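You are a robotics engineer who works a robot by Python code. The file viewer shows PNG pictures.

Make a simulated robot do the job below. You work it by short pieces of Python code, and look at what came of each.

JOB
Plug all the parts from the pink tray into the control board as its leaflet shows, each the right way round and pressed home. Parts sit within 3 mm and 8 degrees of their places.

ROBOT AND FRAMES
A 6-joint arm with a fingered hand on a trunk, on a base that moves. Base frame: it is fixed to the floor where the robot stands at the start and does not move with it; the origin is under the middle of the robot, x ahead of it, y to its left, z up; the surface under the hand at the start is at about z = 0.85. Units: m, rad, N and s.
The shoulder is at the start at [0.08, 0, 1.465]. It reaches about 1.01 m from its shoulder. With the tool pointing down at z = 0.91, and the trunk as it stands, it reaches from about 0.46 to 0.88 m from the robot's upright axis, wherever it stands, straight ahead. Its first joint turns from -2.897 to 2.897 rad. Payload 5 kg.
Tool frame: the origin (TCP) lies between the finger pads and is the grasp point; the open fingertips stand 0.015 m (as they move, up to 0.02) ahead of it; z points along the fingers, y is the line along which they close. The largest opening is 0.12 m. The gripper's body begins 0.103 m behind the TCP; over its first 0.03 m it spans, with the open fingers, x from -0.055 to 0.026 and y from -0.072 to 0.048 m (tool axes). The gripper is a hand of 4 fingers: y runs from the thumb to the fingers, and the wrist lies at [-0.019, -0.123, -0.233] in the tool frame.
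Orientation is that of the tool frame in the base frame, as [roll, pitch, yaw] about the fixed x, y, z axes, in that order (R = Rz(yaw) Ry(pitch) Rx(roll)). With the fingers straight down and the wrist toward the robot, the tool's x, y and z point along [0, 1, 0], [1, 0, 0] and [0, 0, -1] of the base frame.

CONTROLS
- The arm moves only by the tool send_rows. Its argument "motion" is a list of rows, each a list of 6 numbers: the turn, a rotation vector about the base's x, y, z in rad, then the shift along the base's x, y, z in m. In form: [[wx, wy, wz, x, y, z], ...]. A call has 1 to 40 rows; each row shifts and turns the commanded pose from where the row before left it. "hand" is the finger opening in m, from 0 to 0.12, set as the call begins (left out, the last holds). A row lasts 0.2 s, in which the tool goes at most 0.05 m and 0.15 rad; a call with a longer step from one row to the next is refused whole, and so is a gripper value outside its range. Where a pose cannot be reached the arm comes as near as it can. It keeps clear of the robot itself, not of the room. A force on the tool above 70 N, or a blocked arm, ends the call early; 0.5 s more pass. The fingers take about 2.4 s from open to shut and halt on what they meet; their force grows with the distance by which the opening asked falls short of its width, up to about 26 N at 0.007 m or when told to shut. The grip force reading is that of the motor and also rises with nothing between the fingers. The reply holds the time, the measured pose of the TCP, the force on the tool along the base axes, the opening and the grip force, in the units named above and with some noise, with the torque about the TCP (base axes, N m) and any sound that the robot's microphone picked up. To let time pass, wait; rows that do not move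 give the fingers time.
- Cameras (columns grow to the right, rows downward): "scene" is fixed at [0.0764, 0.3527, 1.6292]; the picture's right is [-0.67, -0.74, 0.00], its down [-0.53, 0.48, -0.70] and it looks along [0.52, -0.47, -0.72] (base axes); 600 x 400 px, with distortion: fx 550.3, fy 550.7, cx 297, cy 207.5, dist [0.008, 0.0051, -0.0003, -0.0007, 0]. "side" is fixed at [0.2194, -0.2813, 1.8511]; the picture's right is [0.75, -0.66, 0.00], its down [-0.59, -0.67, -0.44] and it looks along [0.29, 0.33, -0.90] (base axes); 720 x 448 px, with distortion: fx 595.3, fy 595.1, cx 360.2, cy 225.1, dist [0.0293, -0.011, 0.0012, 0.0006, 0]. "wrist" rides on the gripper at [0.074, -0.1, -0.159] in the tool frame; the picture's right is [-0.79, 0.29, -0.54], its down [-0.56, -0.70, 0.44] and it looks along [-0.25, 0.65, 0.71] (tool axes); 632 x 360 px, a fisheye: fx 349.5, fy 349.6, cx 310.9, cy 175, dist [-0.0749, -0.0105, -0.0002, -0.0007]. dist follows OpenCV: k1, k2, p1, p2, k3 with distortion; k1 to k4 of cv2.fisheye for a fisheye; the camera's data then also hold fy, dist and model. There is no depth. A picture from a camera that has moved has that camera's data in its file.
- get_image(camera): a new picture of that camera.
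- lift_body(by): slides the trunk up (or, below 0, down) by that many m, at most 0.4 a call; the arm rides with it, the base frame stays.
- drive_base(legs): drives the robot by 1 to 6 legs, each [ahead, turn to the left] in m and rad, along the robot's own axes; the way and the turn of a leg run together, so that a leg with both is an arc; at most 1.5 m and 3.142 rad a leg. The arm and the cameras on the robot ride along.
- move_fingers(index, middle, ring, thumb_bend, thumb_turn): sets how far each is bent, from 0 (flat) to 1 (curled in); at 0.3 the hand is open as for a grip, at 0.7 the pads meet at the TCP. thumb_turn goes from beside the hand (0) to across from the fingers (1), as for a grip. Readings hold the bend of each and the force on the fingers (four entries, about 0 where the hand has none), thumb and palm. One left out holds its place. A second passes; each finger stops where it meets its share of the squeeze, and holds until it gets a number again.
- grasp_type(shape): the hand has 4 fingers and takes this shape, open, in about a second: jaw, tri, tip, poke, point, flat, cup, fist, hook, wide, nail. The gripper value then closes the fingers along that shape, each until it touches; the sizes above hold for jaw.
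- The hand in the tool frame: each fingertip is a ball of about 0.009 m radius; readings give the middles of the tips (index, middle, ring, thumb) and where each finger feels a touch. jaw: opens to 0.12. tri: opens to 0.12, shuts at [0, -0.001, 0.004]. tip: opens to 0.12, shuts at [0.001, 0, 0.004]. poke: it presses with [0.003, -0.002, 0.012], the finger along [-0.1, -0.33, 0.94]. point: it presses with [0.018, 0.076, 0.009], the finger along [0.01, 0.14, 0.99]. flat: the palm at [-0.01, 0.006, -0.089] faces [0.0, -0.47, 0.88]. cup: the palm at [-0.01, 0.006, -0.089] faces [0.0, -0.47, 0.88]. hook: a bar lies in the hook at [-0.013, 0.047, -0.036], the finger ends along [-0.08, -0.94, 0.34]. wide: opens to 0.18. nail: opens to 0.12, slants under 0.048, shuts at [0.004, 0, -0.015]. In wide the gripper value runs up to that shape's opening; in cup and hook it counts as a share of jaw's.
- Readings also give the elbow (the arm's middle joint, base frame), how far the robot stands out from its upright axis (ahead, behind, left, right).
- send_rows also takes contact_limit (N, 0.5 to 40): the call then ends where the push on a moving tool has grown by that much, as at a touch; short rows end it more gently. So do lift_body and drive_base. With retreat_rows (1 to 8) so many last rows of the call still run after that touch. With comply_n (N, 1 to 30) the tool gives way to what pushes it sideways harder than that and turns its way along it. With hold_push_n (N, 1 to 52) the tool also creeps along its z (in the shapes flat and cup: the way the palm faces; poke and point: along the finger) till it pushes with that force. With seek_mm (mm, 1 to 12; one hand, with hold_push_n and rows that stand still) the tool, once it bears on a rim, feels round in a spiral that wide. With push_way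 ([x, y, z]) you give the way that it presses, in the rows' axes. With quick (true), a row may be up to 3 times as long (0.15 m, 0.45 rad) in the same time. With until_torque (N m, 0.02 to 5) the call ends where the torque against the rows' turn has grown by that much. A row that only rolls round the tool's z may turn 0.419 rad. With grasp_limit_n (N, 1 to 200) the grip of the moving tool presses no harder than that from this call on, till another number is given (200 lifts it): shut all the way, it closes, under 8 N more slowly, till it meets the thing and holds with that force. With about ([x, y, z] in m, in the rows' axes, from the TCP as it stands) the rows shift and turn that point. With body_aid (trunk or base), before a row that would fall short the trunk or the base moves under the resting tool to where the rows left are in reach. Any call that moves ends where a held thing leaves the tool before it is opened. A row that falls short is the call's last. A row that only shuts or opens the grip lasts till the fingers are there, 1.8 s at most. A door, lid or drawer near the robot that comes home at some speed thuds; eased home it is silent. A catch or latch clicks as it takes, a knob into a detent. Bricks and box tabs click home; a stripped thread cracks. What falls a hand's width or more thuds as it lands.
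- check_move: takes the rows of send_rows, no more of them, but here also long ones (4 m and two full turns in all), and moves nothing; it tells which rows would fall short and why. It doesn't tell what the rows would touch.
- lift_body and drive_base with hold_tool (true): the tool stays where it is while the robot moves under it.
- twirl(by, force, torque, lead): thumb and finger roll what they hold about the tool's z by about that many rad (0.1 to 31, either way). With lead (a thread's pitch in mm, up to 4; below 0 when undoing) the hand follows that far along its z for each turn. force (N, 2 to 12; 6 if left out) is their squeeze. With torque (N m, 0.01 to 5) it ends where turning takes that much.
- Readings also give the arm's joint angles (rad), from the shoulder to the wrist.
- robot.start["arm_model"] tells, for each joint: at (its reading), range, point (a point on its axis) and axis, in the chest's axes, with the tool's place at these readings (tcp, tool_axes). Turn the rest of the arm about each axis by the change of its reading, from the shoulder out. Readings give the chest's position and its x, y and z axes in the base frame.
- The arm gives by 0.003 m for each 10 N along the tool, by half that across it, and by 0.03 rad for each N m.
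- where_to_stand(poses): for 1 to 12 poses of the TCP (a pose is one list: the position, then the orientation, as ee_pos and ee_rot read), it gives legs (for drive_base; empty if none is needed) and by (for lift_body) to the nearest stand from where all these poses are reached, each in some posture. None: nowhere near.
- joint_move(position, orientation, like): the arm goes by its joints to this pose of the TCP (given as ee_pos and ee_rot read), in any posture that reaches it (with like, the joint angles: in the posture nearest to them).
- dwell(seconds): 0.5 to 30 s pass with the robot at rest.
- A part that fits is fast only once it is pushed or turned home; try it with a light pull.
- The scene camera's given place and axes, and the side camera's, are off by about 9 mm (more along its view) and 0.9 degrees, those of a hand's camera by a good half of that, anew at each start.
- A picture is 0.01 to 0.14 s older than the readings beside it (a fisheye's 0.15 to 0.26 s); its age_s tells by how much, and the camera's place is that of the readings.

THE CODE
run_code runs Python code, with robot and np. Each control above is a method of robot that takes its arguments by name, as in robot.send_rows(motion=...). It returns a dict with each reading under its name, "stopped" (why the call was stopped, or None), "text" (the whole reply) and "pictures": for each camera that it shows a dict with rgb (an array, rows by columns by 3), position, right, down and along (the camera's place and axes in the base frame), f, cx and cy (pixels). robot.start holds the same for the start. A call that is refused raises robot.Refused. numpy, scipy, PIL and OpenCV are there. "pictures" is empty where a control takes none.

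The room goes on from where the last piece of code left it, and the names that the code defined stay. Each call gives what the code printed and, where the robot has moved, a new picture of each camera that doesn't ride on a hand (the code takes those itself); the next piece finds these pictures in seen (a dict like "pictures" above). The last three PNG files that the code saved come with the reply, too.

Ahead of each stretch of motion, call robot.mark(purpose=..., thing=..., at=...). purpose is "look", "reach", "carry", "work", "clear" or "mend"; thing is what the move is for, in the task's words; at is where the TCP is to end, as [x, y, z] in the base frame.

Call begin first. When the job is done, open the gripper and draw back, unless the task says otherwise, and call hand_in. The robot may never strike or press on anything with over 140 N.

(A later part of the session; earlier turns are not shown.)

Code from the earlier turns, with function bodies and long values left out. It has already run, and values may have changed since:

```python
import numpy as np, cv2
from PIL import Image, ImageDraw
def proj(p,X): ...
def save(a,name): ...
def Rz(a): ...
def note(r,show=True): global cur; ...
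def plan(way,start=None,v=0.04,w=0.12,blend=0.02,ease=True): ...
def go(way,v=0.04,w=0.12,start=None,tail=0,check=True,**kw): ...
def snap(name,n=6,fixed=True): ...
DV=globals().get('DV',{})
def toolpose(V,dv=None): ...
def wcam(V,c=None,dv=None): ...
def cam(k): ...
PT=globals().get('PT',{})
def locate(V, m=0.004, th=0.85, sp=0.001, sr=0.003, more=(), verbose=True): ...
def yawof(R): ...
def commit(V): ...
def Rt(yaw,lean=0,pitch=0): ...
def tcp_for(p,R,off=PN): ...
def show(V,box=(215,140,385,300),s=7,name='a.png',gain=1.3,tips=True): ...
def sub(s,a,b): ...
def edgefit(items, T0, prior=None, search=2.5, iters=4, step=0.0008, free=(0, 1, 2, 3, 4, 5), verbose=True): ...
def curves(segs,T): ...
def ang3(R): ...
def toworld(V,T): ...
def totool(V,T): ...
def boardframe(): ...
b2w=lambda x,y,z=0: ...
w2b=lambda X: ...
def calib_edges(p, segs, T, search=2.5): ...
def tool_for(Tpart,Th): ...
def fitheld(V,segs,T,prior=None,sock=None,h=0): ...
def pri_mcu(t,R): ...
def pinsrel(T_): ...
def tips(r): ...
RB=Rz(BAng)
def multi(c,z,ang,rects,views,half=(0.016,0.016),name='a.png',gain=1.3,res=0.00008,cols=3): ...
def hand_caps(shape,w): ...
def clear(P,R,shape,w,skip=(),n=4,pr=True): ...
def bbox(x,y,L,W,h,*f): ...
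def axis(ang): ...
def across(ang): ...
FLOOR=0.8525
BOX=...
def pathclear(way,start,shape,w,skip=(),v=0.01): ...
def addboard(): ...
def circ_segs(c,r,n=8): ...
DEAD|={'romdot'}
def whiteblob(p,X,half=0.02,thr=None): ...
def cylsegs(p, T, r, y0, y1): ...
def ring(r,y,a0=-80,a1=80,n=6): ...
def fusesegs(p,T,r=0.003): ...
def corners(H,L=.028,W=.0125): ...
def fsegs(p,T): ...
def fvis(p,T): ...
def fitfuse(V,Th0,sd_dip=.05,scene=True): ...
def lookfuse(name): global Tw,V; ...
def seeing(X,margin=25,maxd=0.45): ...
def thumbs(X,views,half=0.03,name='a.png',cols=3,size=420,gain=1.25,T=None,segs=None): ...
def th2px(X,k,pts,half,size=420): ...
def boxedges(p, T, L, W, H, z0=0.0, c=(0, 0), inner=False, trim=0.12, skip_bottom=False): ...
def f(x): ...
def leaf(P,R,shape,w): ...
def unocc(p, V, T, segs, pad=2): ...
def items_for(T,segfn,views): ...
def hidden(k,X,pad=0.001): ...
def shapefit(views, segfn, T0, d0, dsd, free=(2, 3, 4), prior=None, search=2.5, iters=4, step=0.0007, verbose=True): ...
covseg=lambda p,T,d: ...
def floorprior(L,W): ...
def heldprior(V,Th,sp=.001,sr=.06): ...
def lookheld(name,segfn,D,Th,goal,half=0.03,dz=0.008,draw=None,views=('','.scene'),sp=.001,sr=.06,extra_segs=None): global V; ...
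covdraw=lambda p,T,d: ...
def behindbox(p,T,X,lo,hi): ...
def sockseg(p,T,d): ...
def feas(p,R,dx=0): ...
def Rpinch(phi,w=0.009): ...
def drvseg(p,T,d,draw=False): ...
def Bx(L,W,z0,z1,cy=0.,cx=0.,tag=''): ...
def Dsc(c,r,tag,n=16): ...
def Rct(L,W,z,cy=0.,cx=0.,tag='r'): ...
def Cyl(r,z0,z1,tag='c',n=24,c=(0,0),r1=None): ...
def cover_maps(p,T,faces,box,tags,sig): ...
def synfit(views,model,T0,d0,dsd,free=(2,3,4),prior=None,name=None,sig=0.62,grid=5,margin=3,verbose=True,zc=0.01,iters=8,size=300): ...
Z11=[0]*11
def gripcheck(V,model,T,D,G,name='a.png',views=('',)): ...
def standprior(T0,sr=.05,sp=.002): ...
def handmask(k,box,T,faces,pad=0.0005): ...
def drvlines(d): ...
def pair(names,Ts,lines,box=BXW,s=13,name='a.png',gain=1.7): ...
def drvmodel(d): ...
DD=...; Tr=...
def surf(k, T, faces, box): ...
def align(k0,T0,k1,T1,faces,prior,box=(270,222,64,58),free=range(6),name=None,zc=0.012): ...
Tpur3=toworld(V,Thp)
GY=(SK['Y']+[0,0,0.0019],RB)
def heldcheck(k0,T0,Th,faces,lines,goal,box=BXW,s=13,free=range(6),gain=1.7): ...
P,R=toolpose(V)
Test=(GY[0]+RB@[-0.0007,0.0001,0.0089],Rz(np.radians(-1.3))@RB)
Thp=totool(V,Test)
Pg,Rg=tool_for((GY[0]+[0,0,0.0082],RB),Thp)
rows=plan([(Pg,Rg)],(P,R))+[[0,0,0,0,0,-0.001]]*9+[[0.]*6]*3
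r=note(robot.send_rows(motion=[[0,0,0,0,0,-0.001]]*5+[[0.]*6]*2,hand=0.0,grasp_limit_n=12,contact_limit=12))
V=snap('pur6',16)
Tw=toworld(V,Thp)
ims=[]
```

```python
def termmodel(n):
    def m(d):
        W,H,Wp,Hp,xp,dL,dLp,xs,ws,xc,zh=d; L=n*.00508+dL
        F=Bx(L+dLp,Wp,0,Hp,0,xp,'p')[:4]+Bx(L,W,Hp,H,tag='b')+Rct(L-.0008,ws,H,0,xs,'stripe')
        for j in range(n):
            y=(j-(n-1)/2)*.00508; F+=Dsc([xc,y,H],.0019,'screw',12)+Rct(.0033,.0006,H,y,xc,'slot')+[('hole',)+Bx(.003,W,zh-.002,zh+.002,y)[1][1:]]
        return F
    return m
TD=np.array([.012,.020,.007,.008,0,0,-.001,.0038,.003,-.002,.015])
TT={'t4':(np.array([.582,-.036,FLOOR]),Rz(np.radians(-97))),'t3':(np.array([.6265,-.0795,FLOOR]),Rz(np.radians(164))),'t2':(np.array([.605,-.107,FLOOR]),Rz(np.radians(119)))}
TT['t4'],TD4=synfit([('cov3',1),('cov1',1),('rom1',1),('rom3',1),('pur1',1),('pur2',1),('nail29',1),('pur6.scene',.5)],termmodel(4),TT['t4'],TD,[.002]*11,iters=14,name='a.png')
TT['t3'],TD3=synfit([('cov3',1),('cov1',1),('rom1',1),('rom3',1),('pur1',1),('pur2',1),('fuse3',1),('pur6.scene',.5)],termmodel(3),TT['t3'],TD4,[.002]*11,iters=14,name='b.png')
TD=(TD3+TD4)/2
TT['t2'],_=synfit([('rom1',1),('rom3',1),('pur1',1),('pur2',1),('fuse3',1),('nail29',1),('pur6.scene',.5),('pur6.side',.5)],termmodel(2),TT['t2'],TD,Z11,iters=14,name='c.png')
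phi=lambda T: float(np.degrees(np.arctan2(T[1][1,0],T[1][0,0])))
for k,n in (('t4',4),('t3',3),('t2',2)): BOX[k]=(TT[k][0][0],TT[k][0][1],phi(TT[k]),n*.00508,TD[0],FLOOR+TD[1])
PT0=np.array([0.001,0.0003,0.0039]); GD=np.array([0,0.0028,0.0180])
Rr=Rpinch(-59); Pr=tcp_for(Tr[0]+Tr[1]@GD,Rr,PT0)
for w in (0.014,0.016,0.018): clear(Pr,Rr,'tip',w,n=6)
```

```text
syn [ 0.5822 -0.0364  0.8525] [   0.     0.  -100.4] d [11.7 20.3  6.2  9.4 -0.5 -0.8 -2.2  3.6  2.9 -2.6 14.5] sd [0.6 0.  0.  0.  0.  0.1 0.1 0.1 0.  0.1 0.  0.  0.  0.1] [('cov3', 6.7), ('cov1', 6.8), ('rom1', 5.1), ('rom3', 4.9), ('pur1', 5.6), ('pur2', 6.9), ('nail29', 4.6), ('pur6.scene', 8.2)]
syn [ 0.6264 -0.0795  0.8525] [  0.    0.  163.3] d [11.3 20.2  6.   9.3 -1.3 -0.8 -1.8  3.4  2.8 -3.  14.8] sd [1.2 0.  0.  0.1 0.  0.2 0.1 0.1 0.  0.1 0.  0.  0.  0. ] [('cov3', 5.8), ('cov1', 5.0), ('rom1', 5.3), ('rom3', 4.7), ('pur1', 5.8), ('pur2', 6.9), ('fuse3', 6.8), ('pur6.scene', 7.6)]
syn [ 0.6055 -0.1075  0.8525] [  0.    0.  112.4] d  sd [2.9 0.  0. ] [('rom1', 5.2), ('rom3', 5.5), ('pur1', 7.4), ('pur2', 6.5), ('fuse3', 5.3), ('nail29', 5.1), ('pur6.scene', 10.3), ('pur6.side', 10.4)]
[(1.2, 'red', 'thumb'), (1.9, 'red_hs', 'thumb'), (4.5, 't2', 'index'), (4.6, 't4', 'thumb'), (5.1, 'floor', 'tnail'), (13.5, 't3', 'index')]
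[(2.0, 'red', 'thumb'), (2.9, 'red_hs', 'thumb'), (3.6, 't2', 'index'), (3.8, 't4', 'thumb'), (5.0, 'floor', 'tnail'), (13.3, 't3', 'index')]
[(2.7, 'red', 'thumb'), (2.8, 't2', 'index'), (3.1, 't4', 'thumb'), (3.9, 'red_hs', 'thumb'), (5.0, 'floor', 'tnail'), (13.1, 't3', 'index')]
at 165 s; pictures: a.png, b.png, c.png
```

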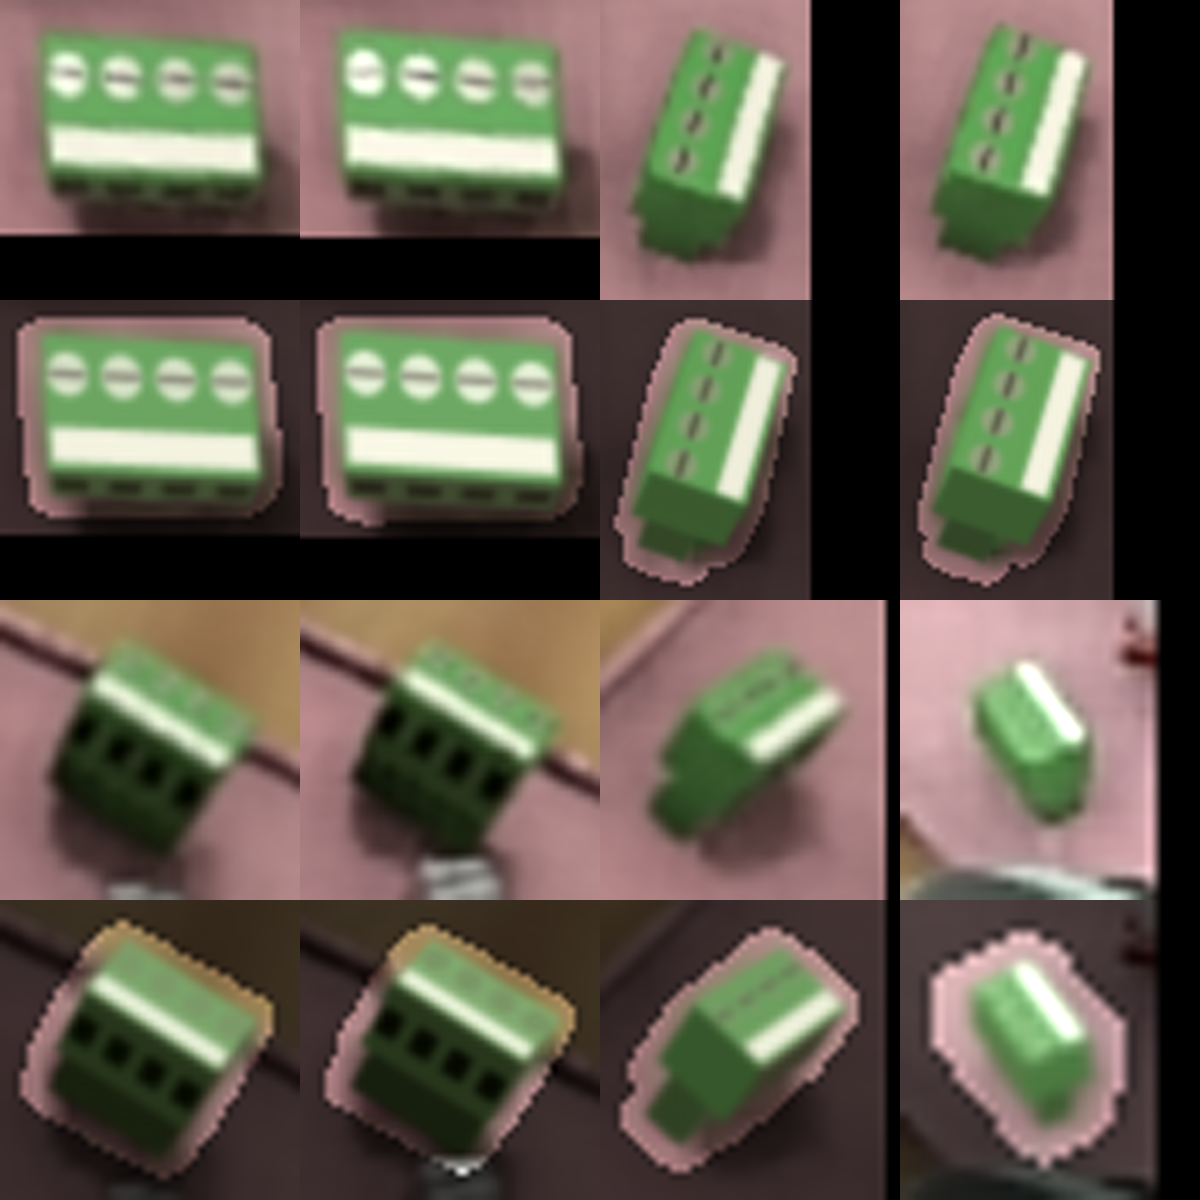

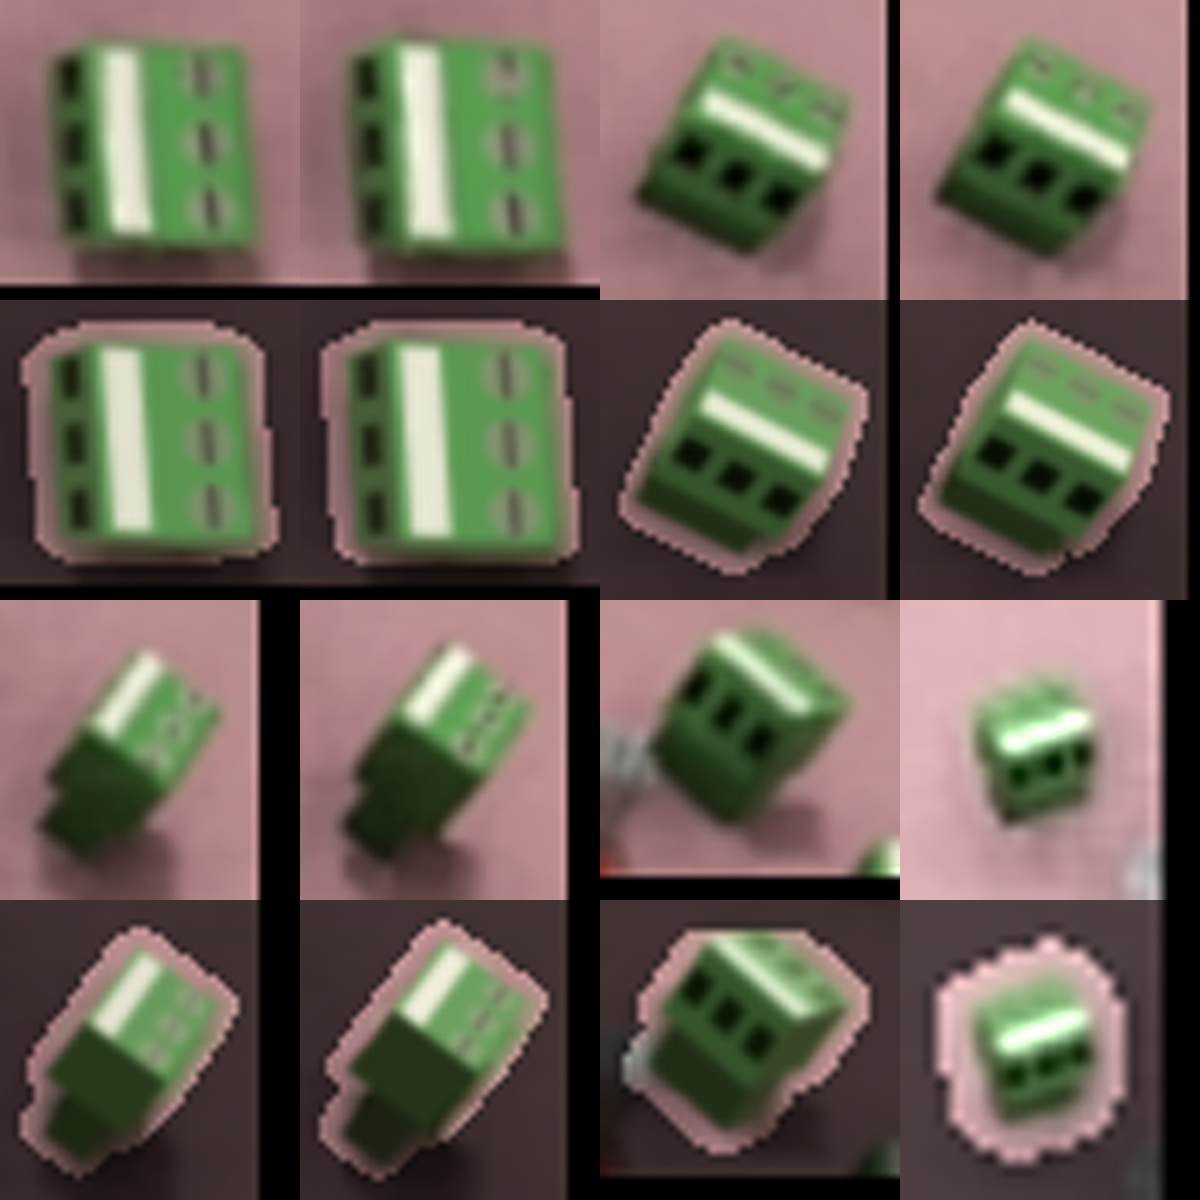

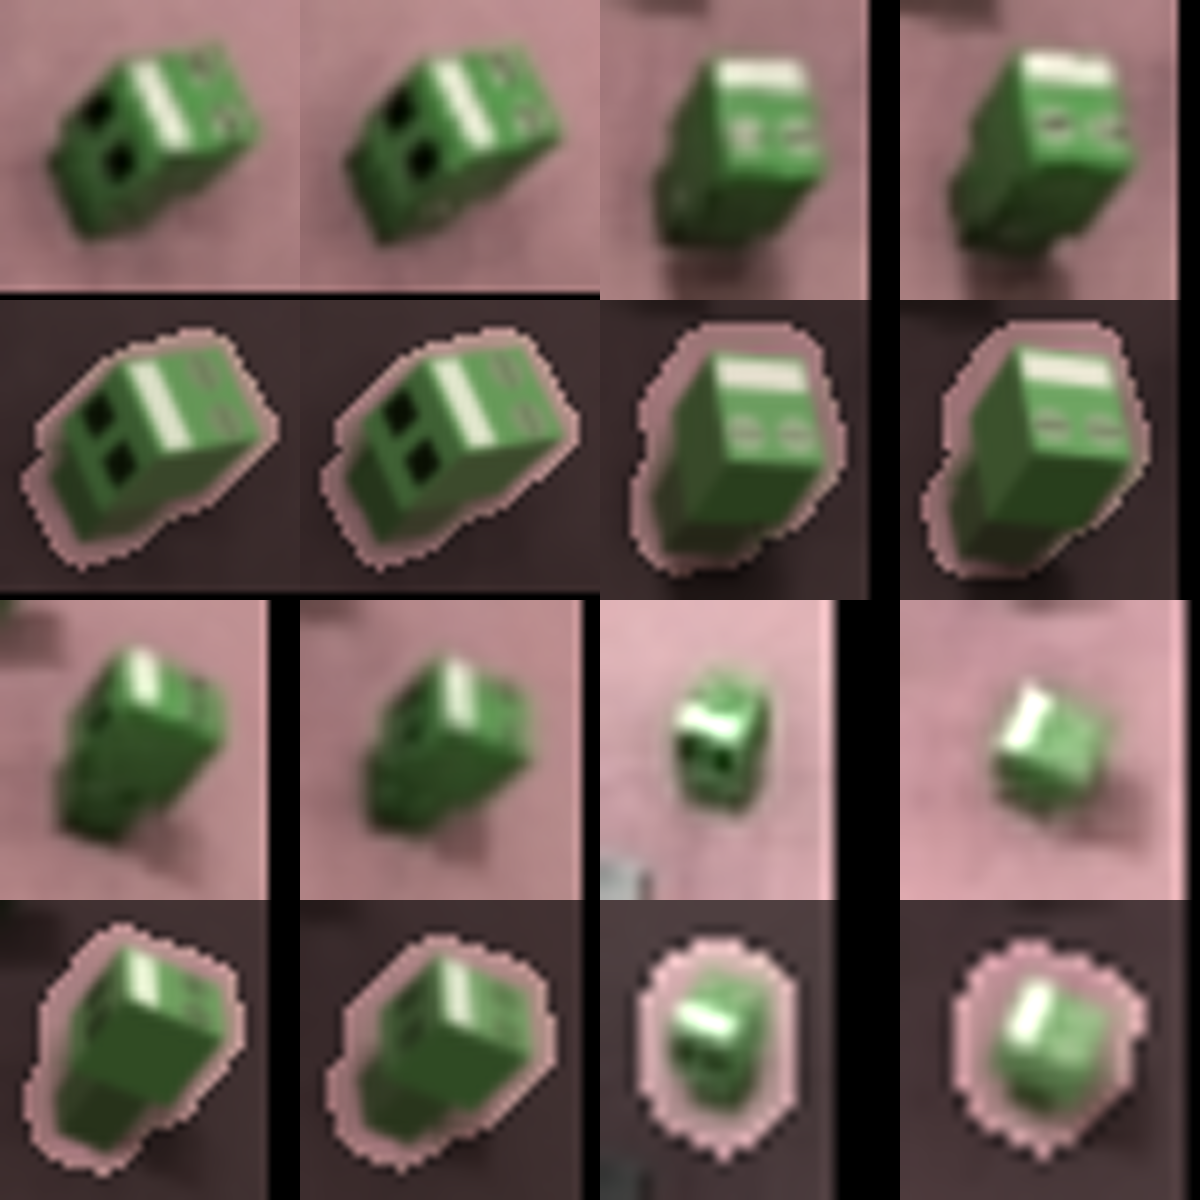

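```python
def release(thing,w,unload=0.0025,rise=0.02,S=None):
    S=S or toolpose(V); P1=S[0]+[0,0,rise]
    robot.mark(purpose='clear',thing=thing,at=[float(x) for x in P1])
    note(robot.send_rows(motion=[[0,0,0,0,0,unload]]),False)
    r=note(robot.send_rows(motion=[[0.]*6,[0,0,0,0,0,rise*.3],[0,0,0,0,0,rise*.7]],hand=w))
    return P1,S[1]
PT0=np.array([0.001,-0.0003,0.0039]); Pr=tcp_for(Tr[0]+Tr[1]@GD,Rr,PT0)
S0=toolpose(V); S1=(S0[0]+[0,0,0.02],S0[1])
way=[(S1[0]+[0.012,-0.03,0.014],Rt(-8)),(Pr+[-0.01,0.025,0.042],Rr),(Pr+[0,0,0.02],Rr)]
pathclear(way,S1,'tip',0.016); print(robot.check_move(motion=plan([S1]+way,S0,0.032))['text'][:100])
S=release('purple driver',0.016)
robot.mark(purpose='reach',thing='red driver',at=[float(x) for x in Pr])
r=go(way,v=0.032,w=0.12,start=S,tail=4); tips(r)
DEAD|={'dotY','reddot'}
V=snap('red1',12); locate(V); print('aim',Pr+[0,0,0.02],yawof(Rr))
T1=gripcheck(V,drvmodel,Tr,DD,GD); show(V,(0,0,632,360),2,'b.png',gain=1.0)
```

```text
path: least room at [ 0.5874 -0.0739  0.8944] [(10.5, 'red_hs', 'thumb'), (11.9, 't2', 'inail')]
every row is in reach
fingertips at the last pose, as now bent (base frame): [[0.596, -0.085, 0.889]
t 167.7 stop None pos [0.4968, 0.1594, 0.9145] rot [3.07, -0.014, 1.548] F [-0.4, -0.1, -1.1] M [-0.02, -0.03, 0.0] open 0.015 grip 0.0 ff [0.1, 0.1, 0.0, 0.0, 0.0, 0.1]
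t 171.1 stop None pos [0.5882, -0.0752, 0.8943] rot [3.09, -0.003, 0.474] F [0.5, -0.2, 0.6] M [0.01, 0.02, -0.03] open 0.015 grip 0.1 ff [0.0, 0.0, 0.1, 0.0, 0.0, 0.1]
   tips [0.0023, 0.0171, 0.0046] [0.0005, -0.0181, 0.0047] touch None mean [0.17, -0.18, -0.1] heard None
no marks
aim [ 0.5874 -0.0739  0.8944] -62.81407483429038
syn [ 0.5861 -0.0749  0.8525] [  0.    0.  -58.3] d  sd [9.  0.1 0.1] [('red1', 4.5)]
grip point in tool [ 1.4 -0.8 23.2] rel yaw 4.5
at 171 s; pictures: scene, side, a.png, b.png
```

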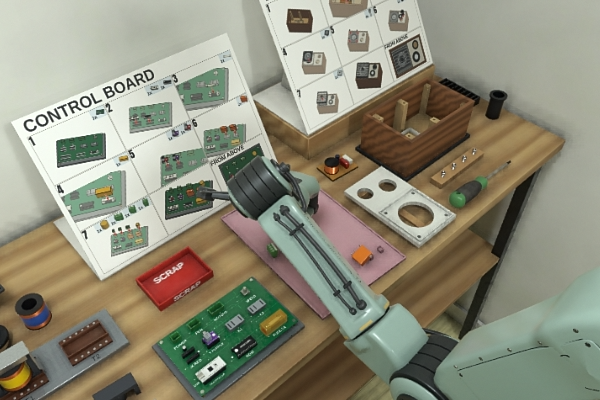

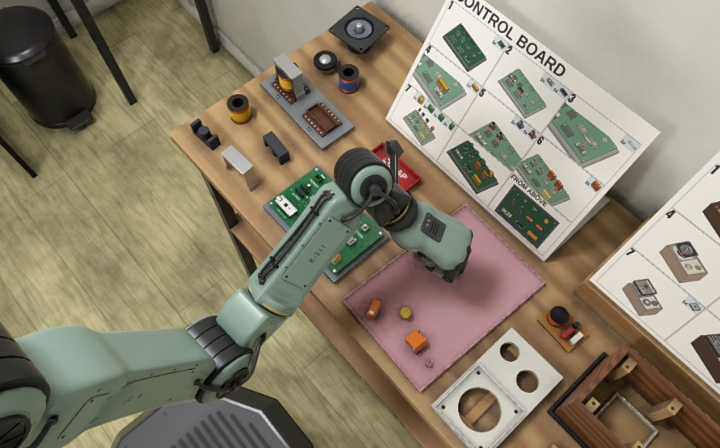

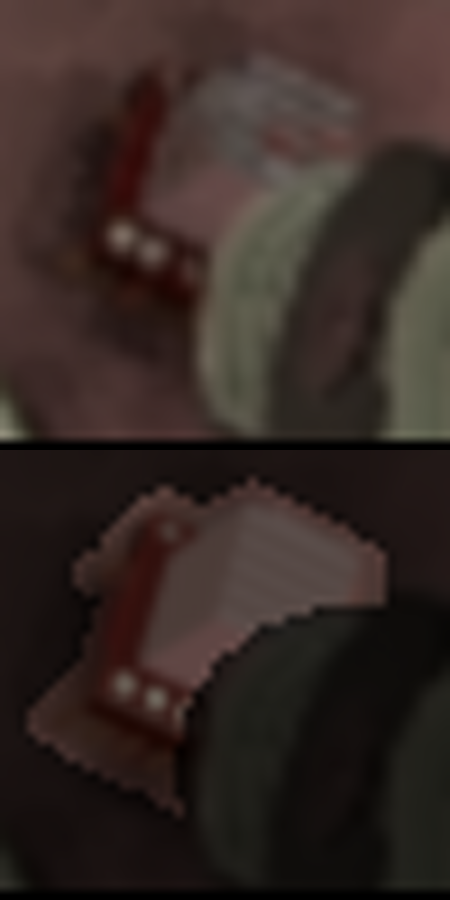

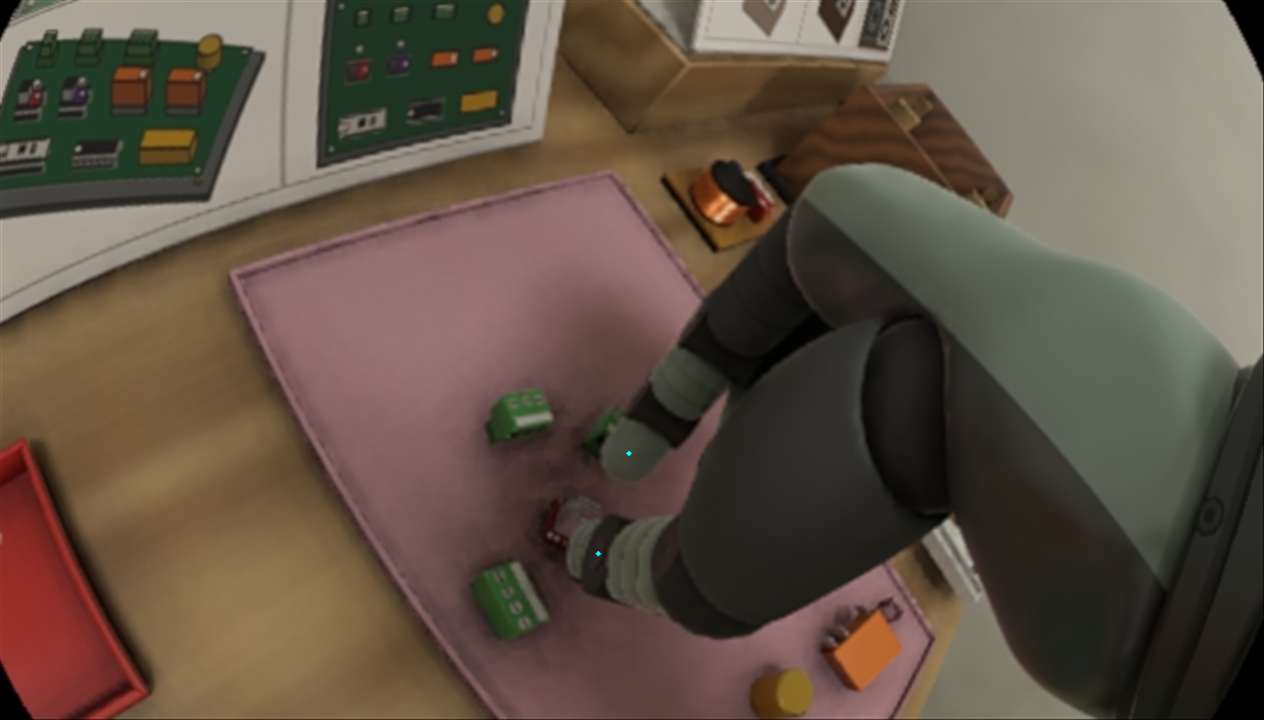

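```python
def locate2(V,objs,sp=.001,sr=.002):
    # use standing parts of known pose as extra marks: objs=[(model,T,D,zc)]
    n=V['name']; more=[]
    if n not in DV: DV[n]=np.zeros(6)
    for i,(m,T,D,zc) in enumerate(objs):
        T1,_=synfit([(n,1)],m,T,D,[0]*len(D),free=(3,4),verbose=False); key='_o%d'%i; PT[key]=T[0]+[0,0,zc]; more.append((key,proj(wcam(V),T1[0]+[0,0,zc]),.25))
    out=locate(V,more=more,sp=sp,sr=sr); V['ob']=[o for o in V['ob'] if not o[0].startswith('_o')]; return out
OB=lambda k:(termmodel(int(k[1])),TT[k],TD,.016)
locate2(V,[OB('t4'),OB('t3'),(drvmodel,Tr,DD,.013)])
S=toolpose(V)
r=go([(Pr+[0,0,0.015],Rr),(Pr,Rr)],v=0.006,start=S,tail=3); tips(r)
V=snap('red2',16); locate2(V,[OB('t4'),OB('t3')]); print('aim',Pr)
T1=gripcheck(V,drvmodel,Tr,DD,GD); show(V,(225,180,375,330),6,'b.png')
```

```text
red1 marks 3 / 3 rms 0.28 pos [ 0.5868 -0.0736  0.8934] yaw -62.77 | vis-ee [-1.4  1.6 -0.9] [-0.5  0.6  1.4] | vis-cam [-0.4  0.3 -0.3 -0.2  0.2 -0.3]
t 172.8 stop None pos [0.5885, -0.0746, 0.8735] rot [3.083, -0.005, 0.473] F [0.3, 0.5, 0.1] M [-0.01, 0.02, -0.02] open 0.015 grip 0.1 ff [0.1, 0.0, 0.1, 0.1, 0.1, 0.1]
   tips [0.0023, 0.0171, 0.0046] [0.0005, -0.0181, 0.0047] touch None mean [0.03, -0.39, 0.34] heard None
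red2 marks 1 / 2 rms 0.41 pos [ 0.5874 -0.0771  0.8724] yaw -62.54 | vis-ee [-1.1 -2.5 -1.1] [-1.7 -1.   6.5] | vis-cam [ 0.7  0.9  1.6 -0.2 -2.2 -1.9]
aim [ 0.5874 -0.0739  0.8744]
syn [ 0.5851 -0.077   0.8525] [  0.    0.  -59.2] d  sd [10.8  0.1  0.1] [('red2', 5.5)]
grip point in tool [ 0.8 -1.5  1.9] rel yaw 3.4
at 173 s; pictures: scene, side, a.png, b.png
```

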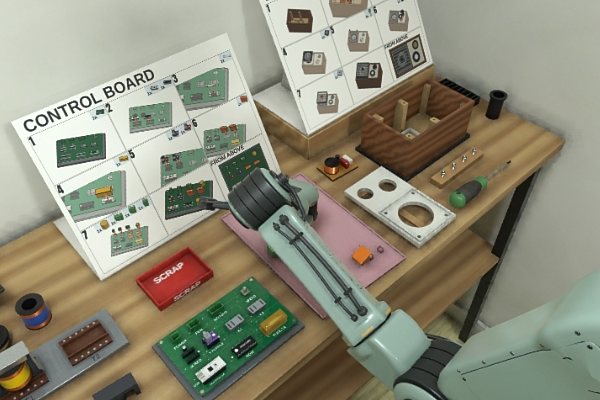

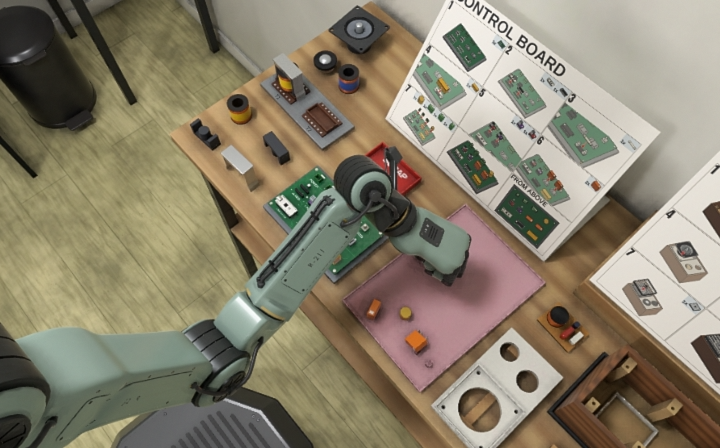

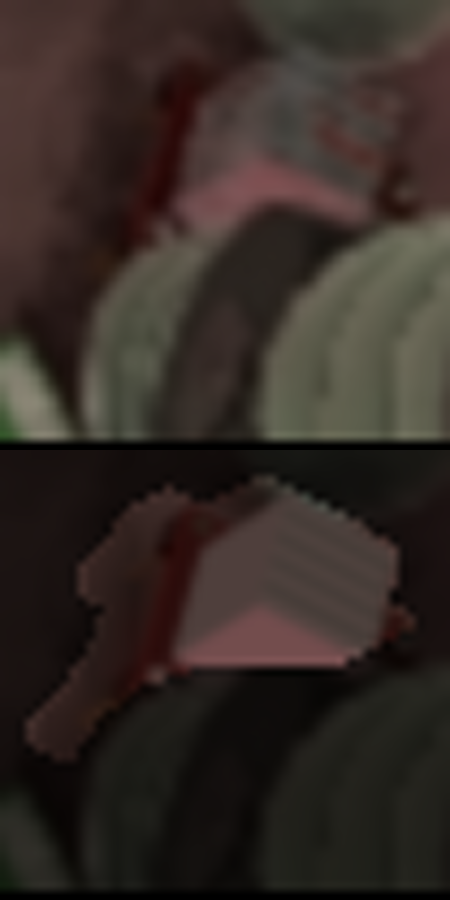

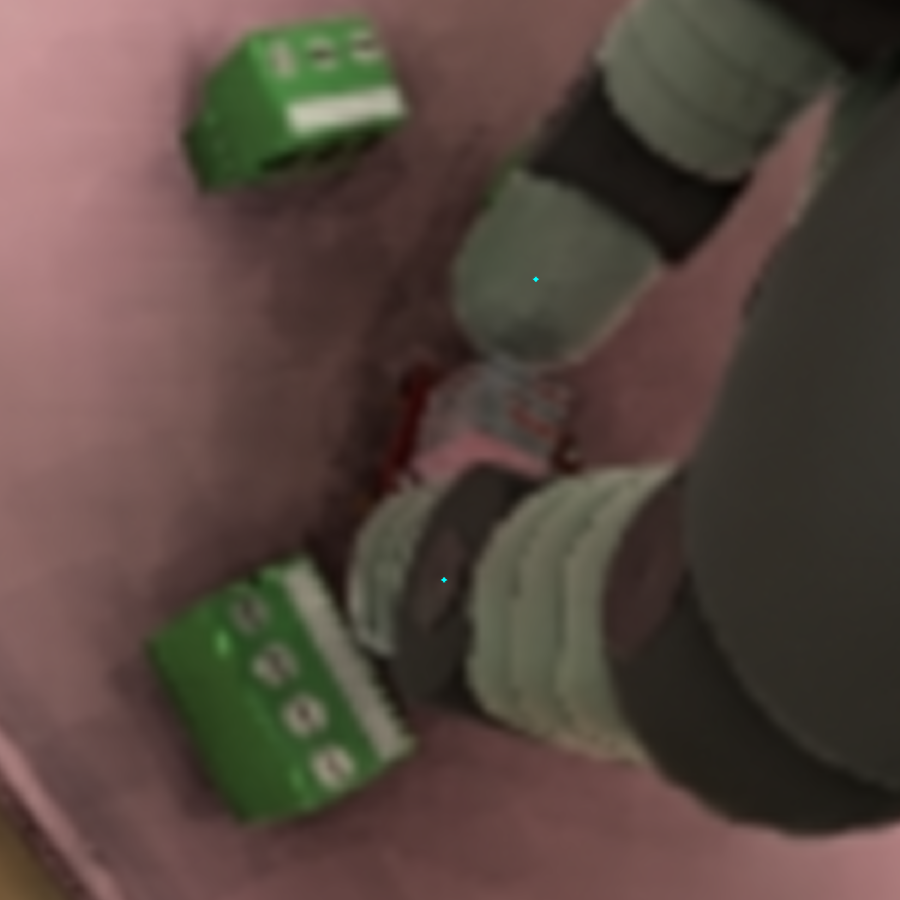

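```python
DV['red2']=np.zeros(6); locate2(V,[OB('t3'),(drvmodel,Tr,DD,.013)])
m4=termmodel(4)
Ta,_=synfit([('red1',1)],m4,TT['t4'],TD,Z11)
Tb,_=synfit([('red2',1)],m4,TT['t4'],TD,Z11,iters=20,margin=6)
Tb,_=synfit([('red2',1)],m4,Tb,TD,Z11,iters=20)
Tc,_=synfit([('red2',1)],m4,Tb,TD,Z11,free=range(6),prior=lambda t,R,d:np.r_[(t[2]-FLOOR)/.001],iters=20,name='a.png',size=500)
print(TT['t4'][0],Tc[0]-TT['t4'][0],ang3(TT['t4'][1].T@Tc[1]))
def edges_of(F): return [(Q[i],Q[(i+1)%len(Q)]) for t,Q,n in F if len(Q)==4 and t[0] in 'bp' or t=='stripe' for i in range(4)]
thumbs(TT['t4'][0]+[0,0,.012],['red1','red2','red2.scene','red1.scene','red2.side','red1.side'],0.022,'b.png',T=TT['t4'],segs=edges_of(m4(TD)),gain=1.6)
```

```text
red2 marks 2 / 2 rms 0.05 pos [ 0.5882 -0.0741  0.8734] yaw -62.62 | vis-ee [-0.3  0.5 -0.1] [-2.4 -1.7  5.2] | vis-cam [ 0.   0.2  0.3  0.5  0.8 -0.9]
syn [ 0.5821 -0.0366  0.8525] [   0.     0.  -100.6] d  sd [3.2 0.  0. ] [('red1', 4.4)]
syn [ 0.5818 -0.0369  0.8525] [   0.     0.  -100.5] d  sd [3.1 0.  0. ] [('red2', 5.7)]
syn [ 0.5818 -0.0369  0.8525] [   0.     0.  -100.5] d  sd [3.2 0.  0. ] [('red2', 6.1)]
syn [ 0.5817 -0.0378  0.852 ] [   0.2   -1.8 -100.5] d  sd [7.5 9.9 6.1 0.1 0.2 0.2] [('red2', 6.1)]
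[ 0.5822 -0.0364  0.8525] [-0.0005 -0.0014 -0.0005] [ 0.2 -1.8 -0.1]
at 173 s; pictures: a.png, b.png
```

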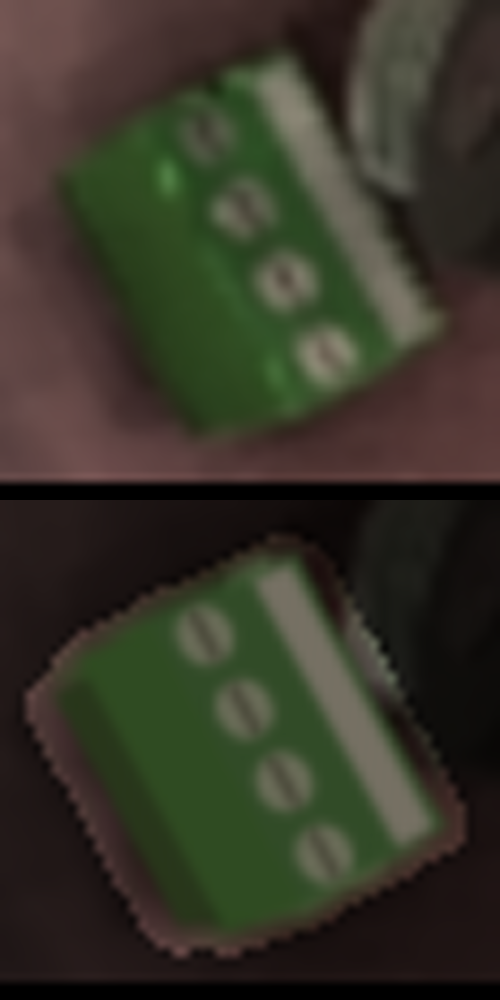

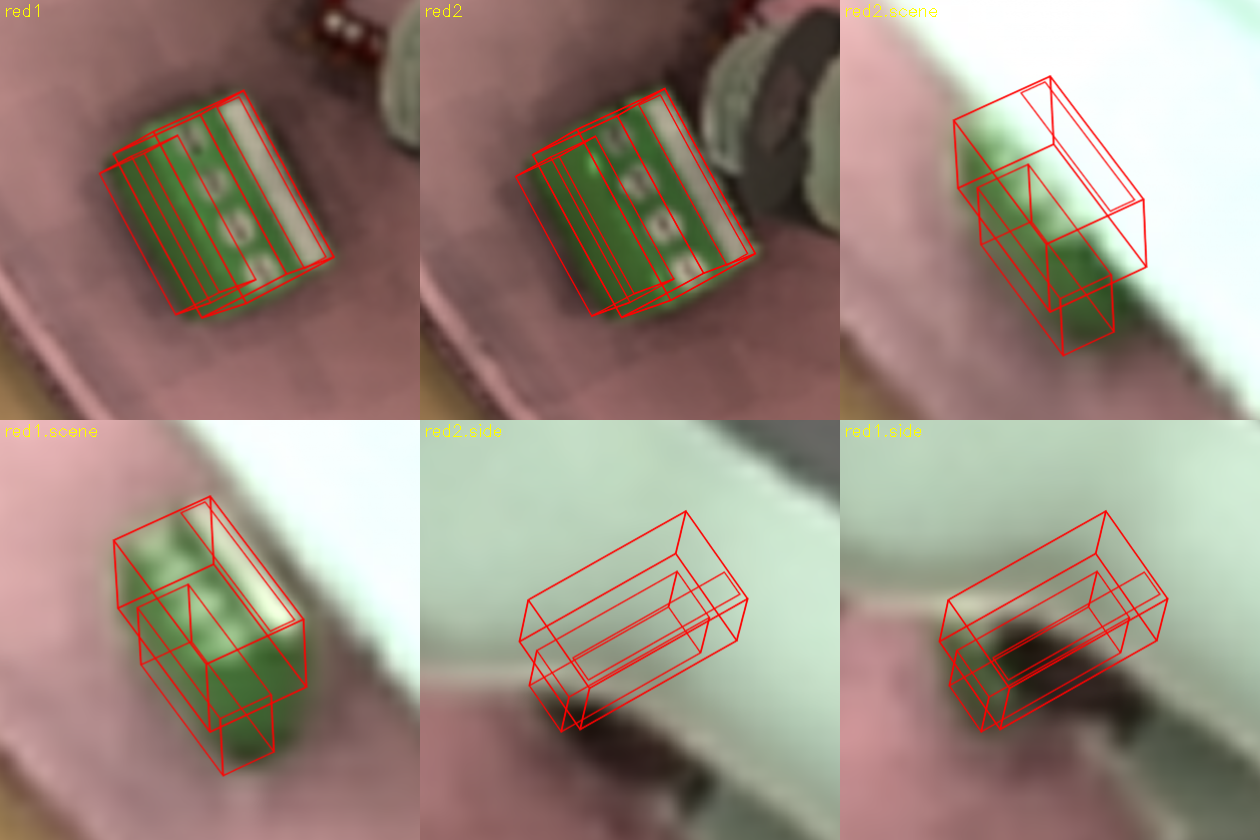

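```python
locate2(V,[OB('t3'),OB('t4'),(drvmodel,Tr,DD,.013)])
T1=gripcheck(V,drvmodel,Tr,DD,GD,name=None); P,R=toolpose(V); g=R.T@(T1[0]+T1[1]@GD-P)
d=R@(g-np.array([.001,.0002,g[2]])); print('shift',d*1000)
rows=[[0.]*6]*3
if np.linalg.norm(d)>.0008: note(robot.send_rows(motion=[[0,0,0,float(d[0]),float(d[1]),0]]))
r=note(robot.send_rows(motion=rows,hand=0.0,grasp_limit_n=5)); tips(r)
V=snap('red3',16); locate2(V,[OB('t3'),OB('t4')])
T2=toworld(V,(np.array([totool(V,T1)[0][0],-.0003,totool(V,T1)[0][2]]),totool(V,T1)[1])); T2=(np.r_[T2[0][:2],FLOOR],T1[1])
for fr in ((2,3,4),range(6)):
    T3=align('red2',T1,'red3',T2,drvmodel(DD),standprior(T2,.05),free=fr); Tn=totool(V,T3); print(np.round(T3[0]-T1[0],4),np.round(Tn[0]*1000,1),ang3(Tn[1]), np.round((Tn[0]+Tn[1]@GD)*1000,1), ang3(T1[1].T@T3[1]))
pair(['red2','red3'],[T1,T3],drvlines(DD),gain=2.6)
```

```text
red2 marks 3 / 3 rms 0.27 pos [ 0.5882 -0.0739  0.8735] yaw -62.69 | vis-ee [-0.3  0.7 -0. ] [-2.9 -1.9  3.9] | vis-cam [-0.5  0.  -1.   0.6  1.  -0.9]
syn [ 0.5858 -0.0746  0.8525] [  0.    0.  -59.6] d  sd [10.7  0.1  0.1] [('red2', 5.6)]
grip point in tool [ 0.3 -0.8  2.9] rel yaw 3.0
shift [-1.0901  0.5514 -0.0654]
t 173.3 stop None pos [0.5881, -0.0748, 0.8745] rot [3.082, -0.006, 0.474] F [-0.1, 0.4, 0.9] M [0.0, 0.0, 0.01] open 0.015 grip 0.2 ff [0.1, 0.0, 0.0, 0.0, 0.0, 0.0]
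t 174.8 stop None pos [0.5881, -0.0748, 0.8747] rot [3.083, -0.007, 0.474] F [0.2, 0.5, -0.3] M [-0.02, 0.0, 0.0] open 0.006 grip 5.1 ff [4.2, 0.1, 0.0, 0.0, 4.0, 0.1]
   tips [0.0024, 0.0122, 0.0049] [-0.0001, -0.012, 0.0023] touch [[0.0029, 0.0054, 0.0044], None, None, [0.0009, -0.0037, 0.0048]] mean [0.12, -0.2, 0.01] heard None
red3 marks 1 / 2 rms 0.39 pos [ 0.5864 -0.0779  0.8715] yaw -62.62 | vis-ee [-1.7 -3.1 -3.2] [-3.5  2.6  4. ] | vis-cam [ 0.7  1.   1.5 -0.1 -2.4 -3. ]
align n 493 rms 0.39 sd [10.3  0.1  0.1]
[ 0.0004 -0.0037  0.    ] [-0.5 -0.9 18.9] [-179.9   -3.5   86. ] [ 2.4 -0.   1. ] [0. 0. 1.]
align n 537 rms 0.50 sd [15.1 10.2 12.1  0.1  0.2  0.2]
[-0.0017 -0.0031 -0.    ] [-2.  -2.4 18.8] [173.4 -17.   89.3] [2.9 2.7 2.1] [-6.4 13.5 -2.3]
at 175 s; pictures: scene, side, a.png
```

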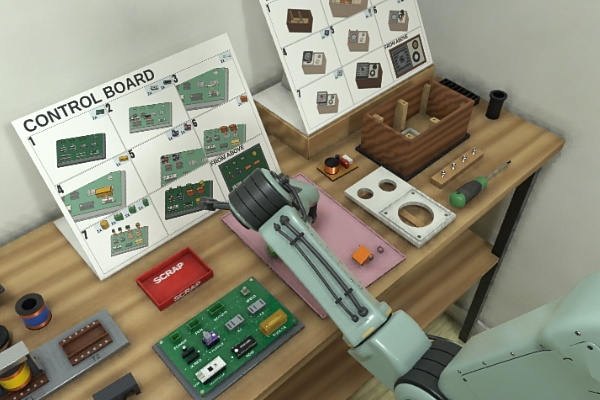

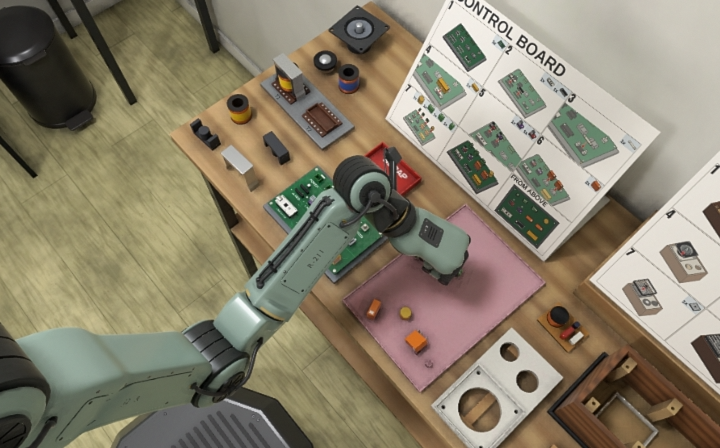

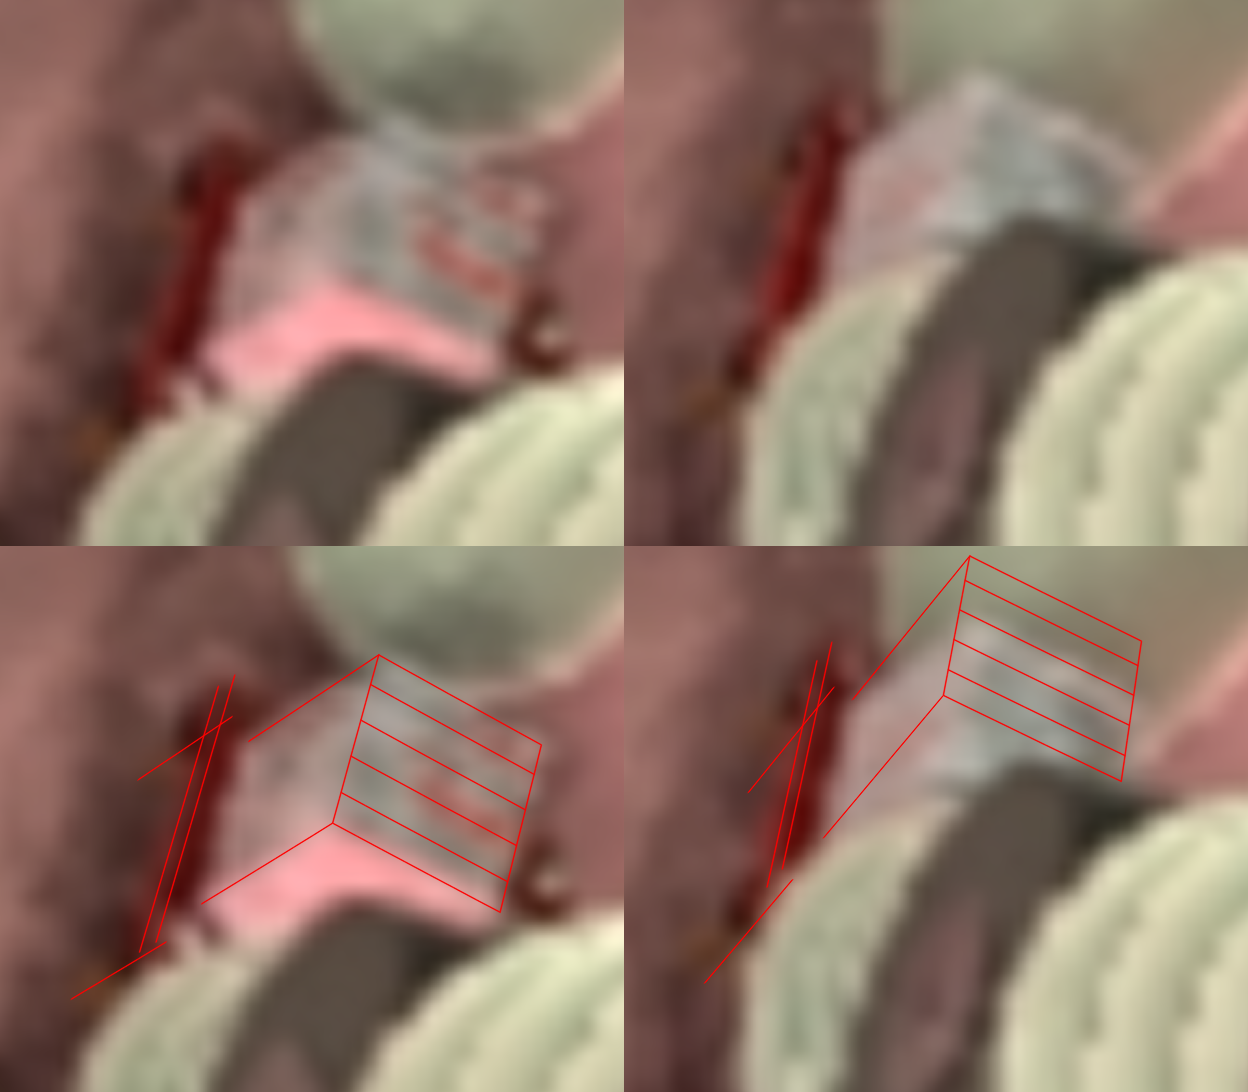

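```python
def locate2(V,objs,sp=.001,sr=.002):
    n=V['name']; more=[]; DV[n]=np.zeros(6)
    for i,(m,T,D,zc) in enumerate(objs):
        best=None
        for sig,mg in ((2.0,8),(1.0,4),(.62,3)):
            T1,_=synfit([(n,1)],m,T if best is None else best,D,[0]*len(D),free=(3,4),verbose=False,margin=mg,sig=.62,grid=14 if mg==8 else 5,iters=12); best=T1
        key='_o%d'%i; PT[key]=T[0]+[0,0,zc]; more.append((key,proj(wcam(V),T1[0]+[0,0,zc]),.25)); print('  obj',i,np.round((T1[0]-T[0])*1000,1))
    out=locate(V,more=more,sp=sp,sr=sr); V['ob']=[o for o in V['ob'] if not o[0].startswith('_o')]; return out
locate2(V,[OB('t3'),OB('t4')])
T2=toworld(V,Thp); T2=(np.r_[T2[0][:2],FLOOR],T1[1])
T3=align('red2',T1,'red3',T2,drvmodel(DD),standprior(T2,.05),free=(2,3,4)); Thr=totool(V,T3); print(np.round(T3[0]-T1[0],4),np.round(Thr[0]*1000,1),ang3(Thr[1]), np.round((Thr[0]+Thr[1]@GD)*1000,1), ang3(T1[1].T@T3[1]))
pair(['pur3','red3'],[Tpur3,T3],drvlines(DD),gain=2.2)
```

```text
obj 0 [-0.2 -2.2  0. ]
  obj 1 [-0.1  1.2  0. ]
red3 marks 1 / 2 rms 0.38 pos [ 0.5865 -0.0781  0.8712] yaw -62.62 | vis-ee [-1.6 -3.3 -3.5] [-3.5  2.6  4. ] | vis-cam [ 0.7  1.   1.5 -0.1 -2.6 -3.2]
align n 482 rms 0.38 sd [10.3  0.1  0.1]
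[ 0.0004 -0.0036  0.    ] [-0.4 -1.2 18.7] [-179.9   -3.5   86.1] [ 2.5 -0.3  0.7] [0.  0.  0.9]
at 175 s; pictures: a.png
```

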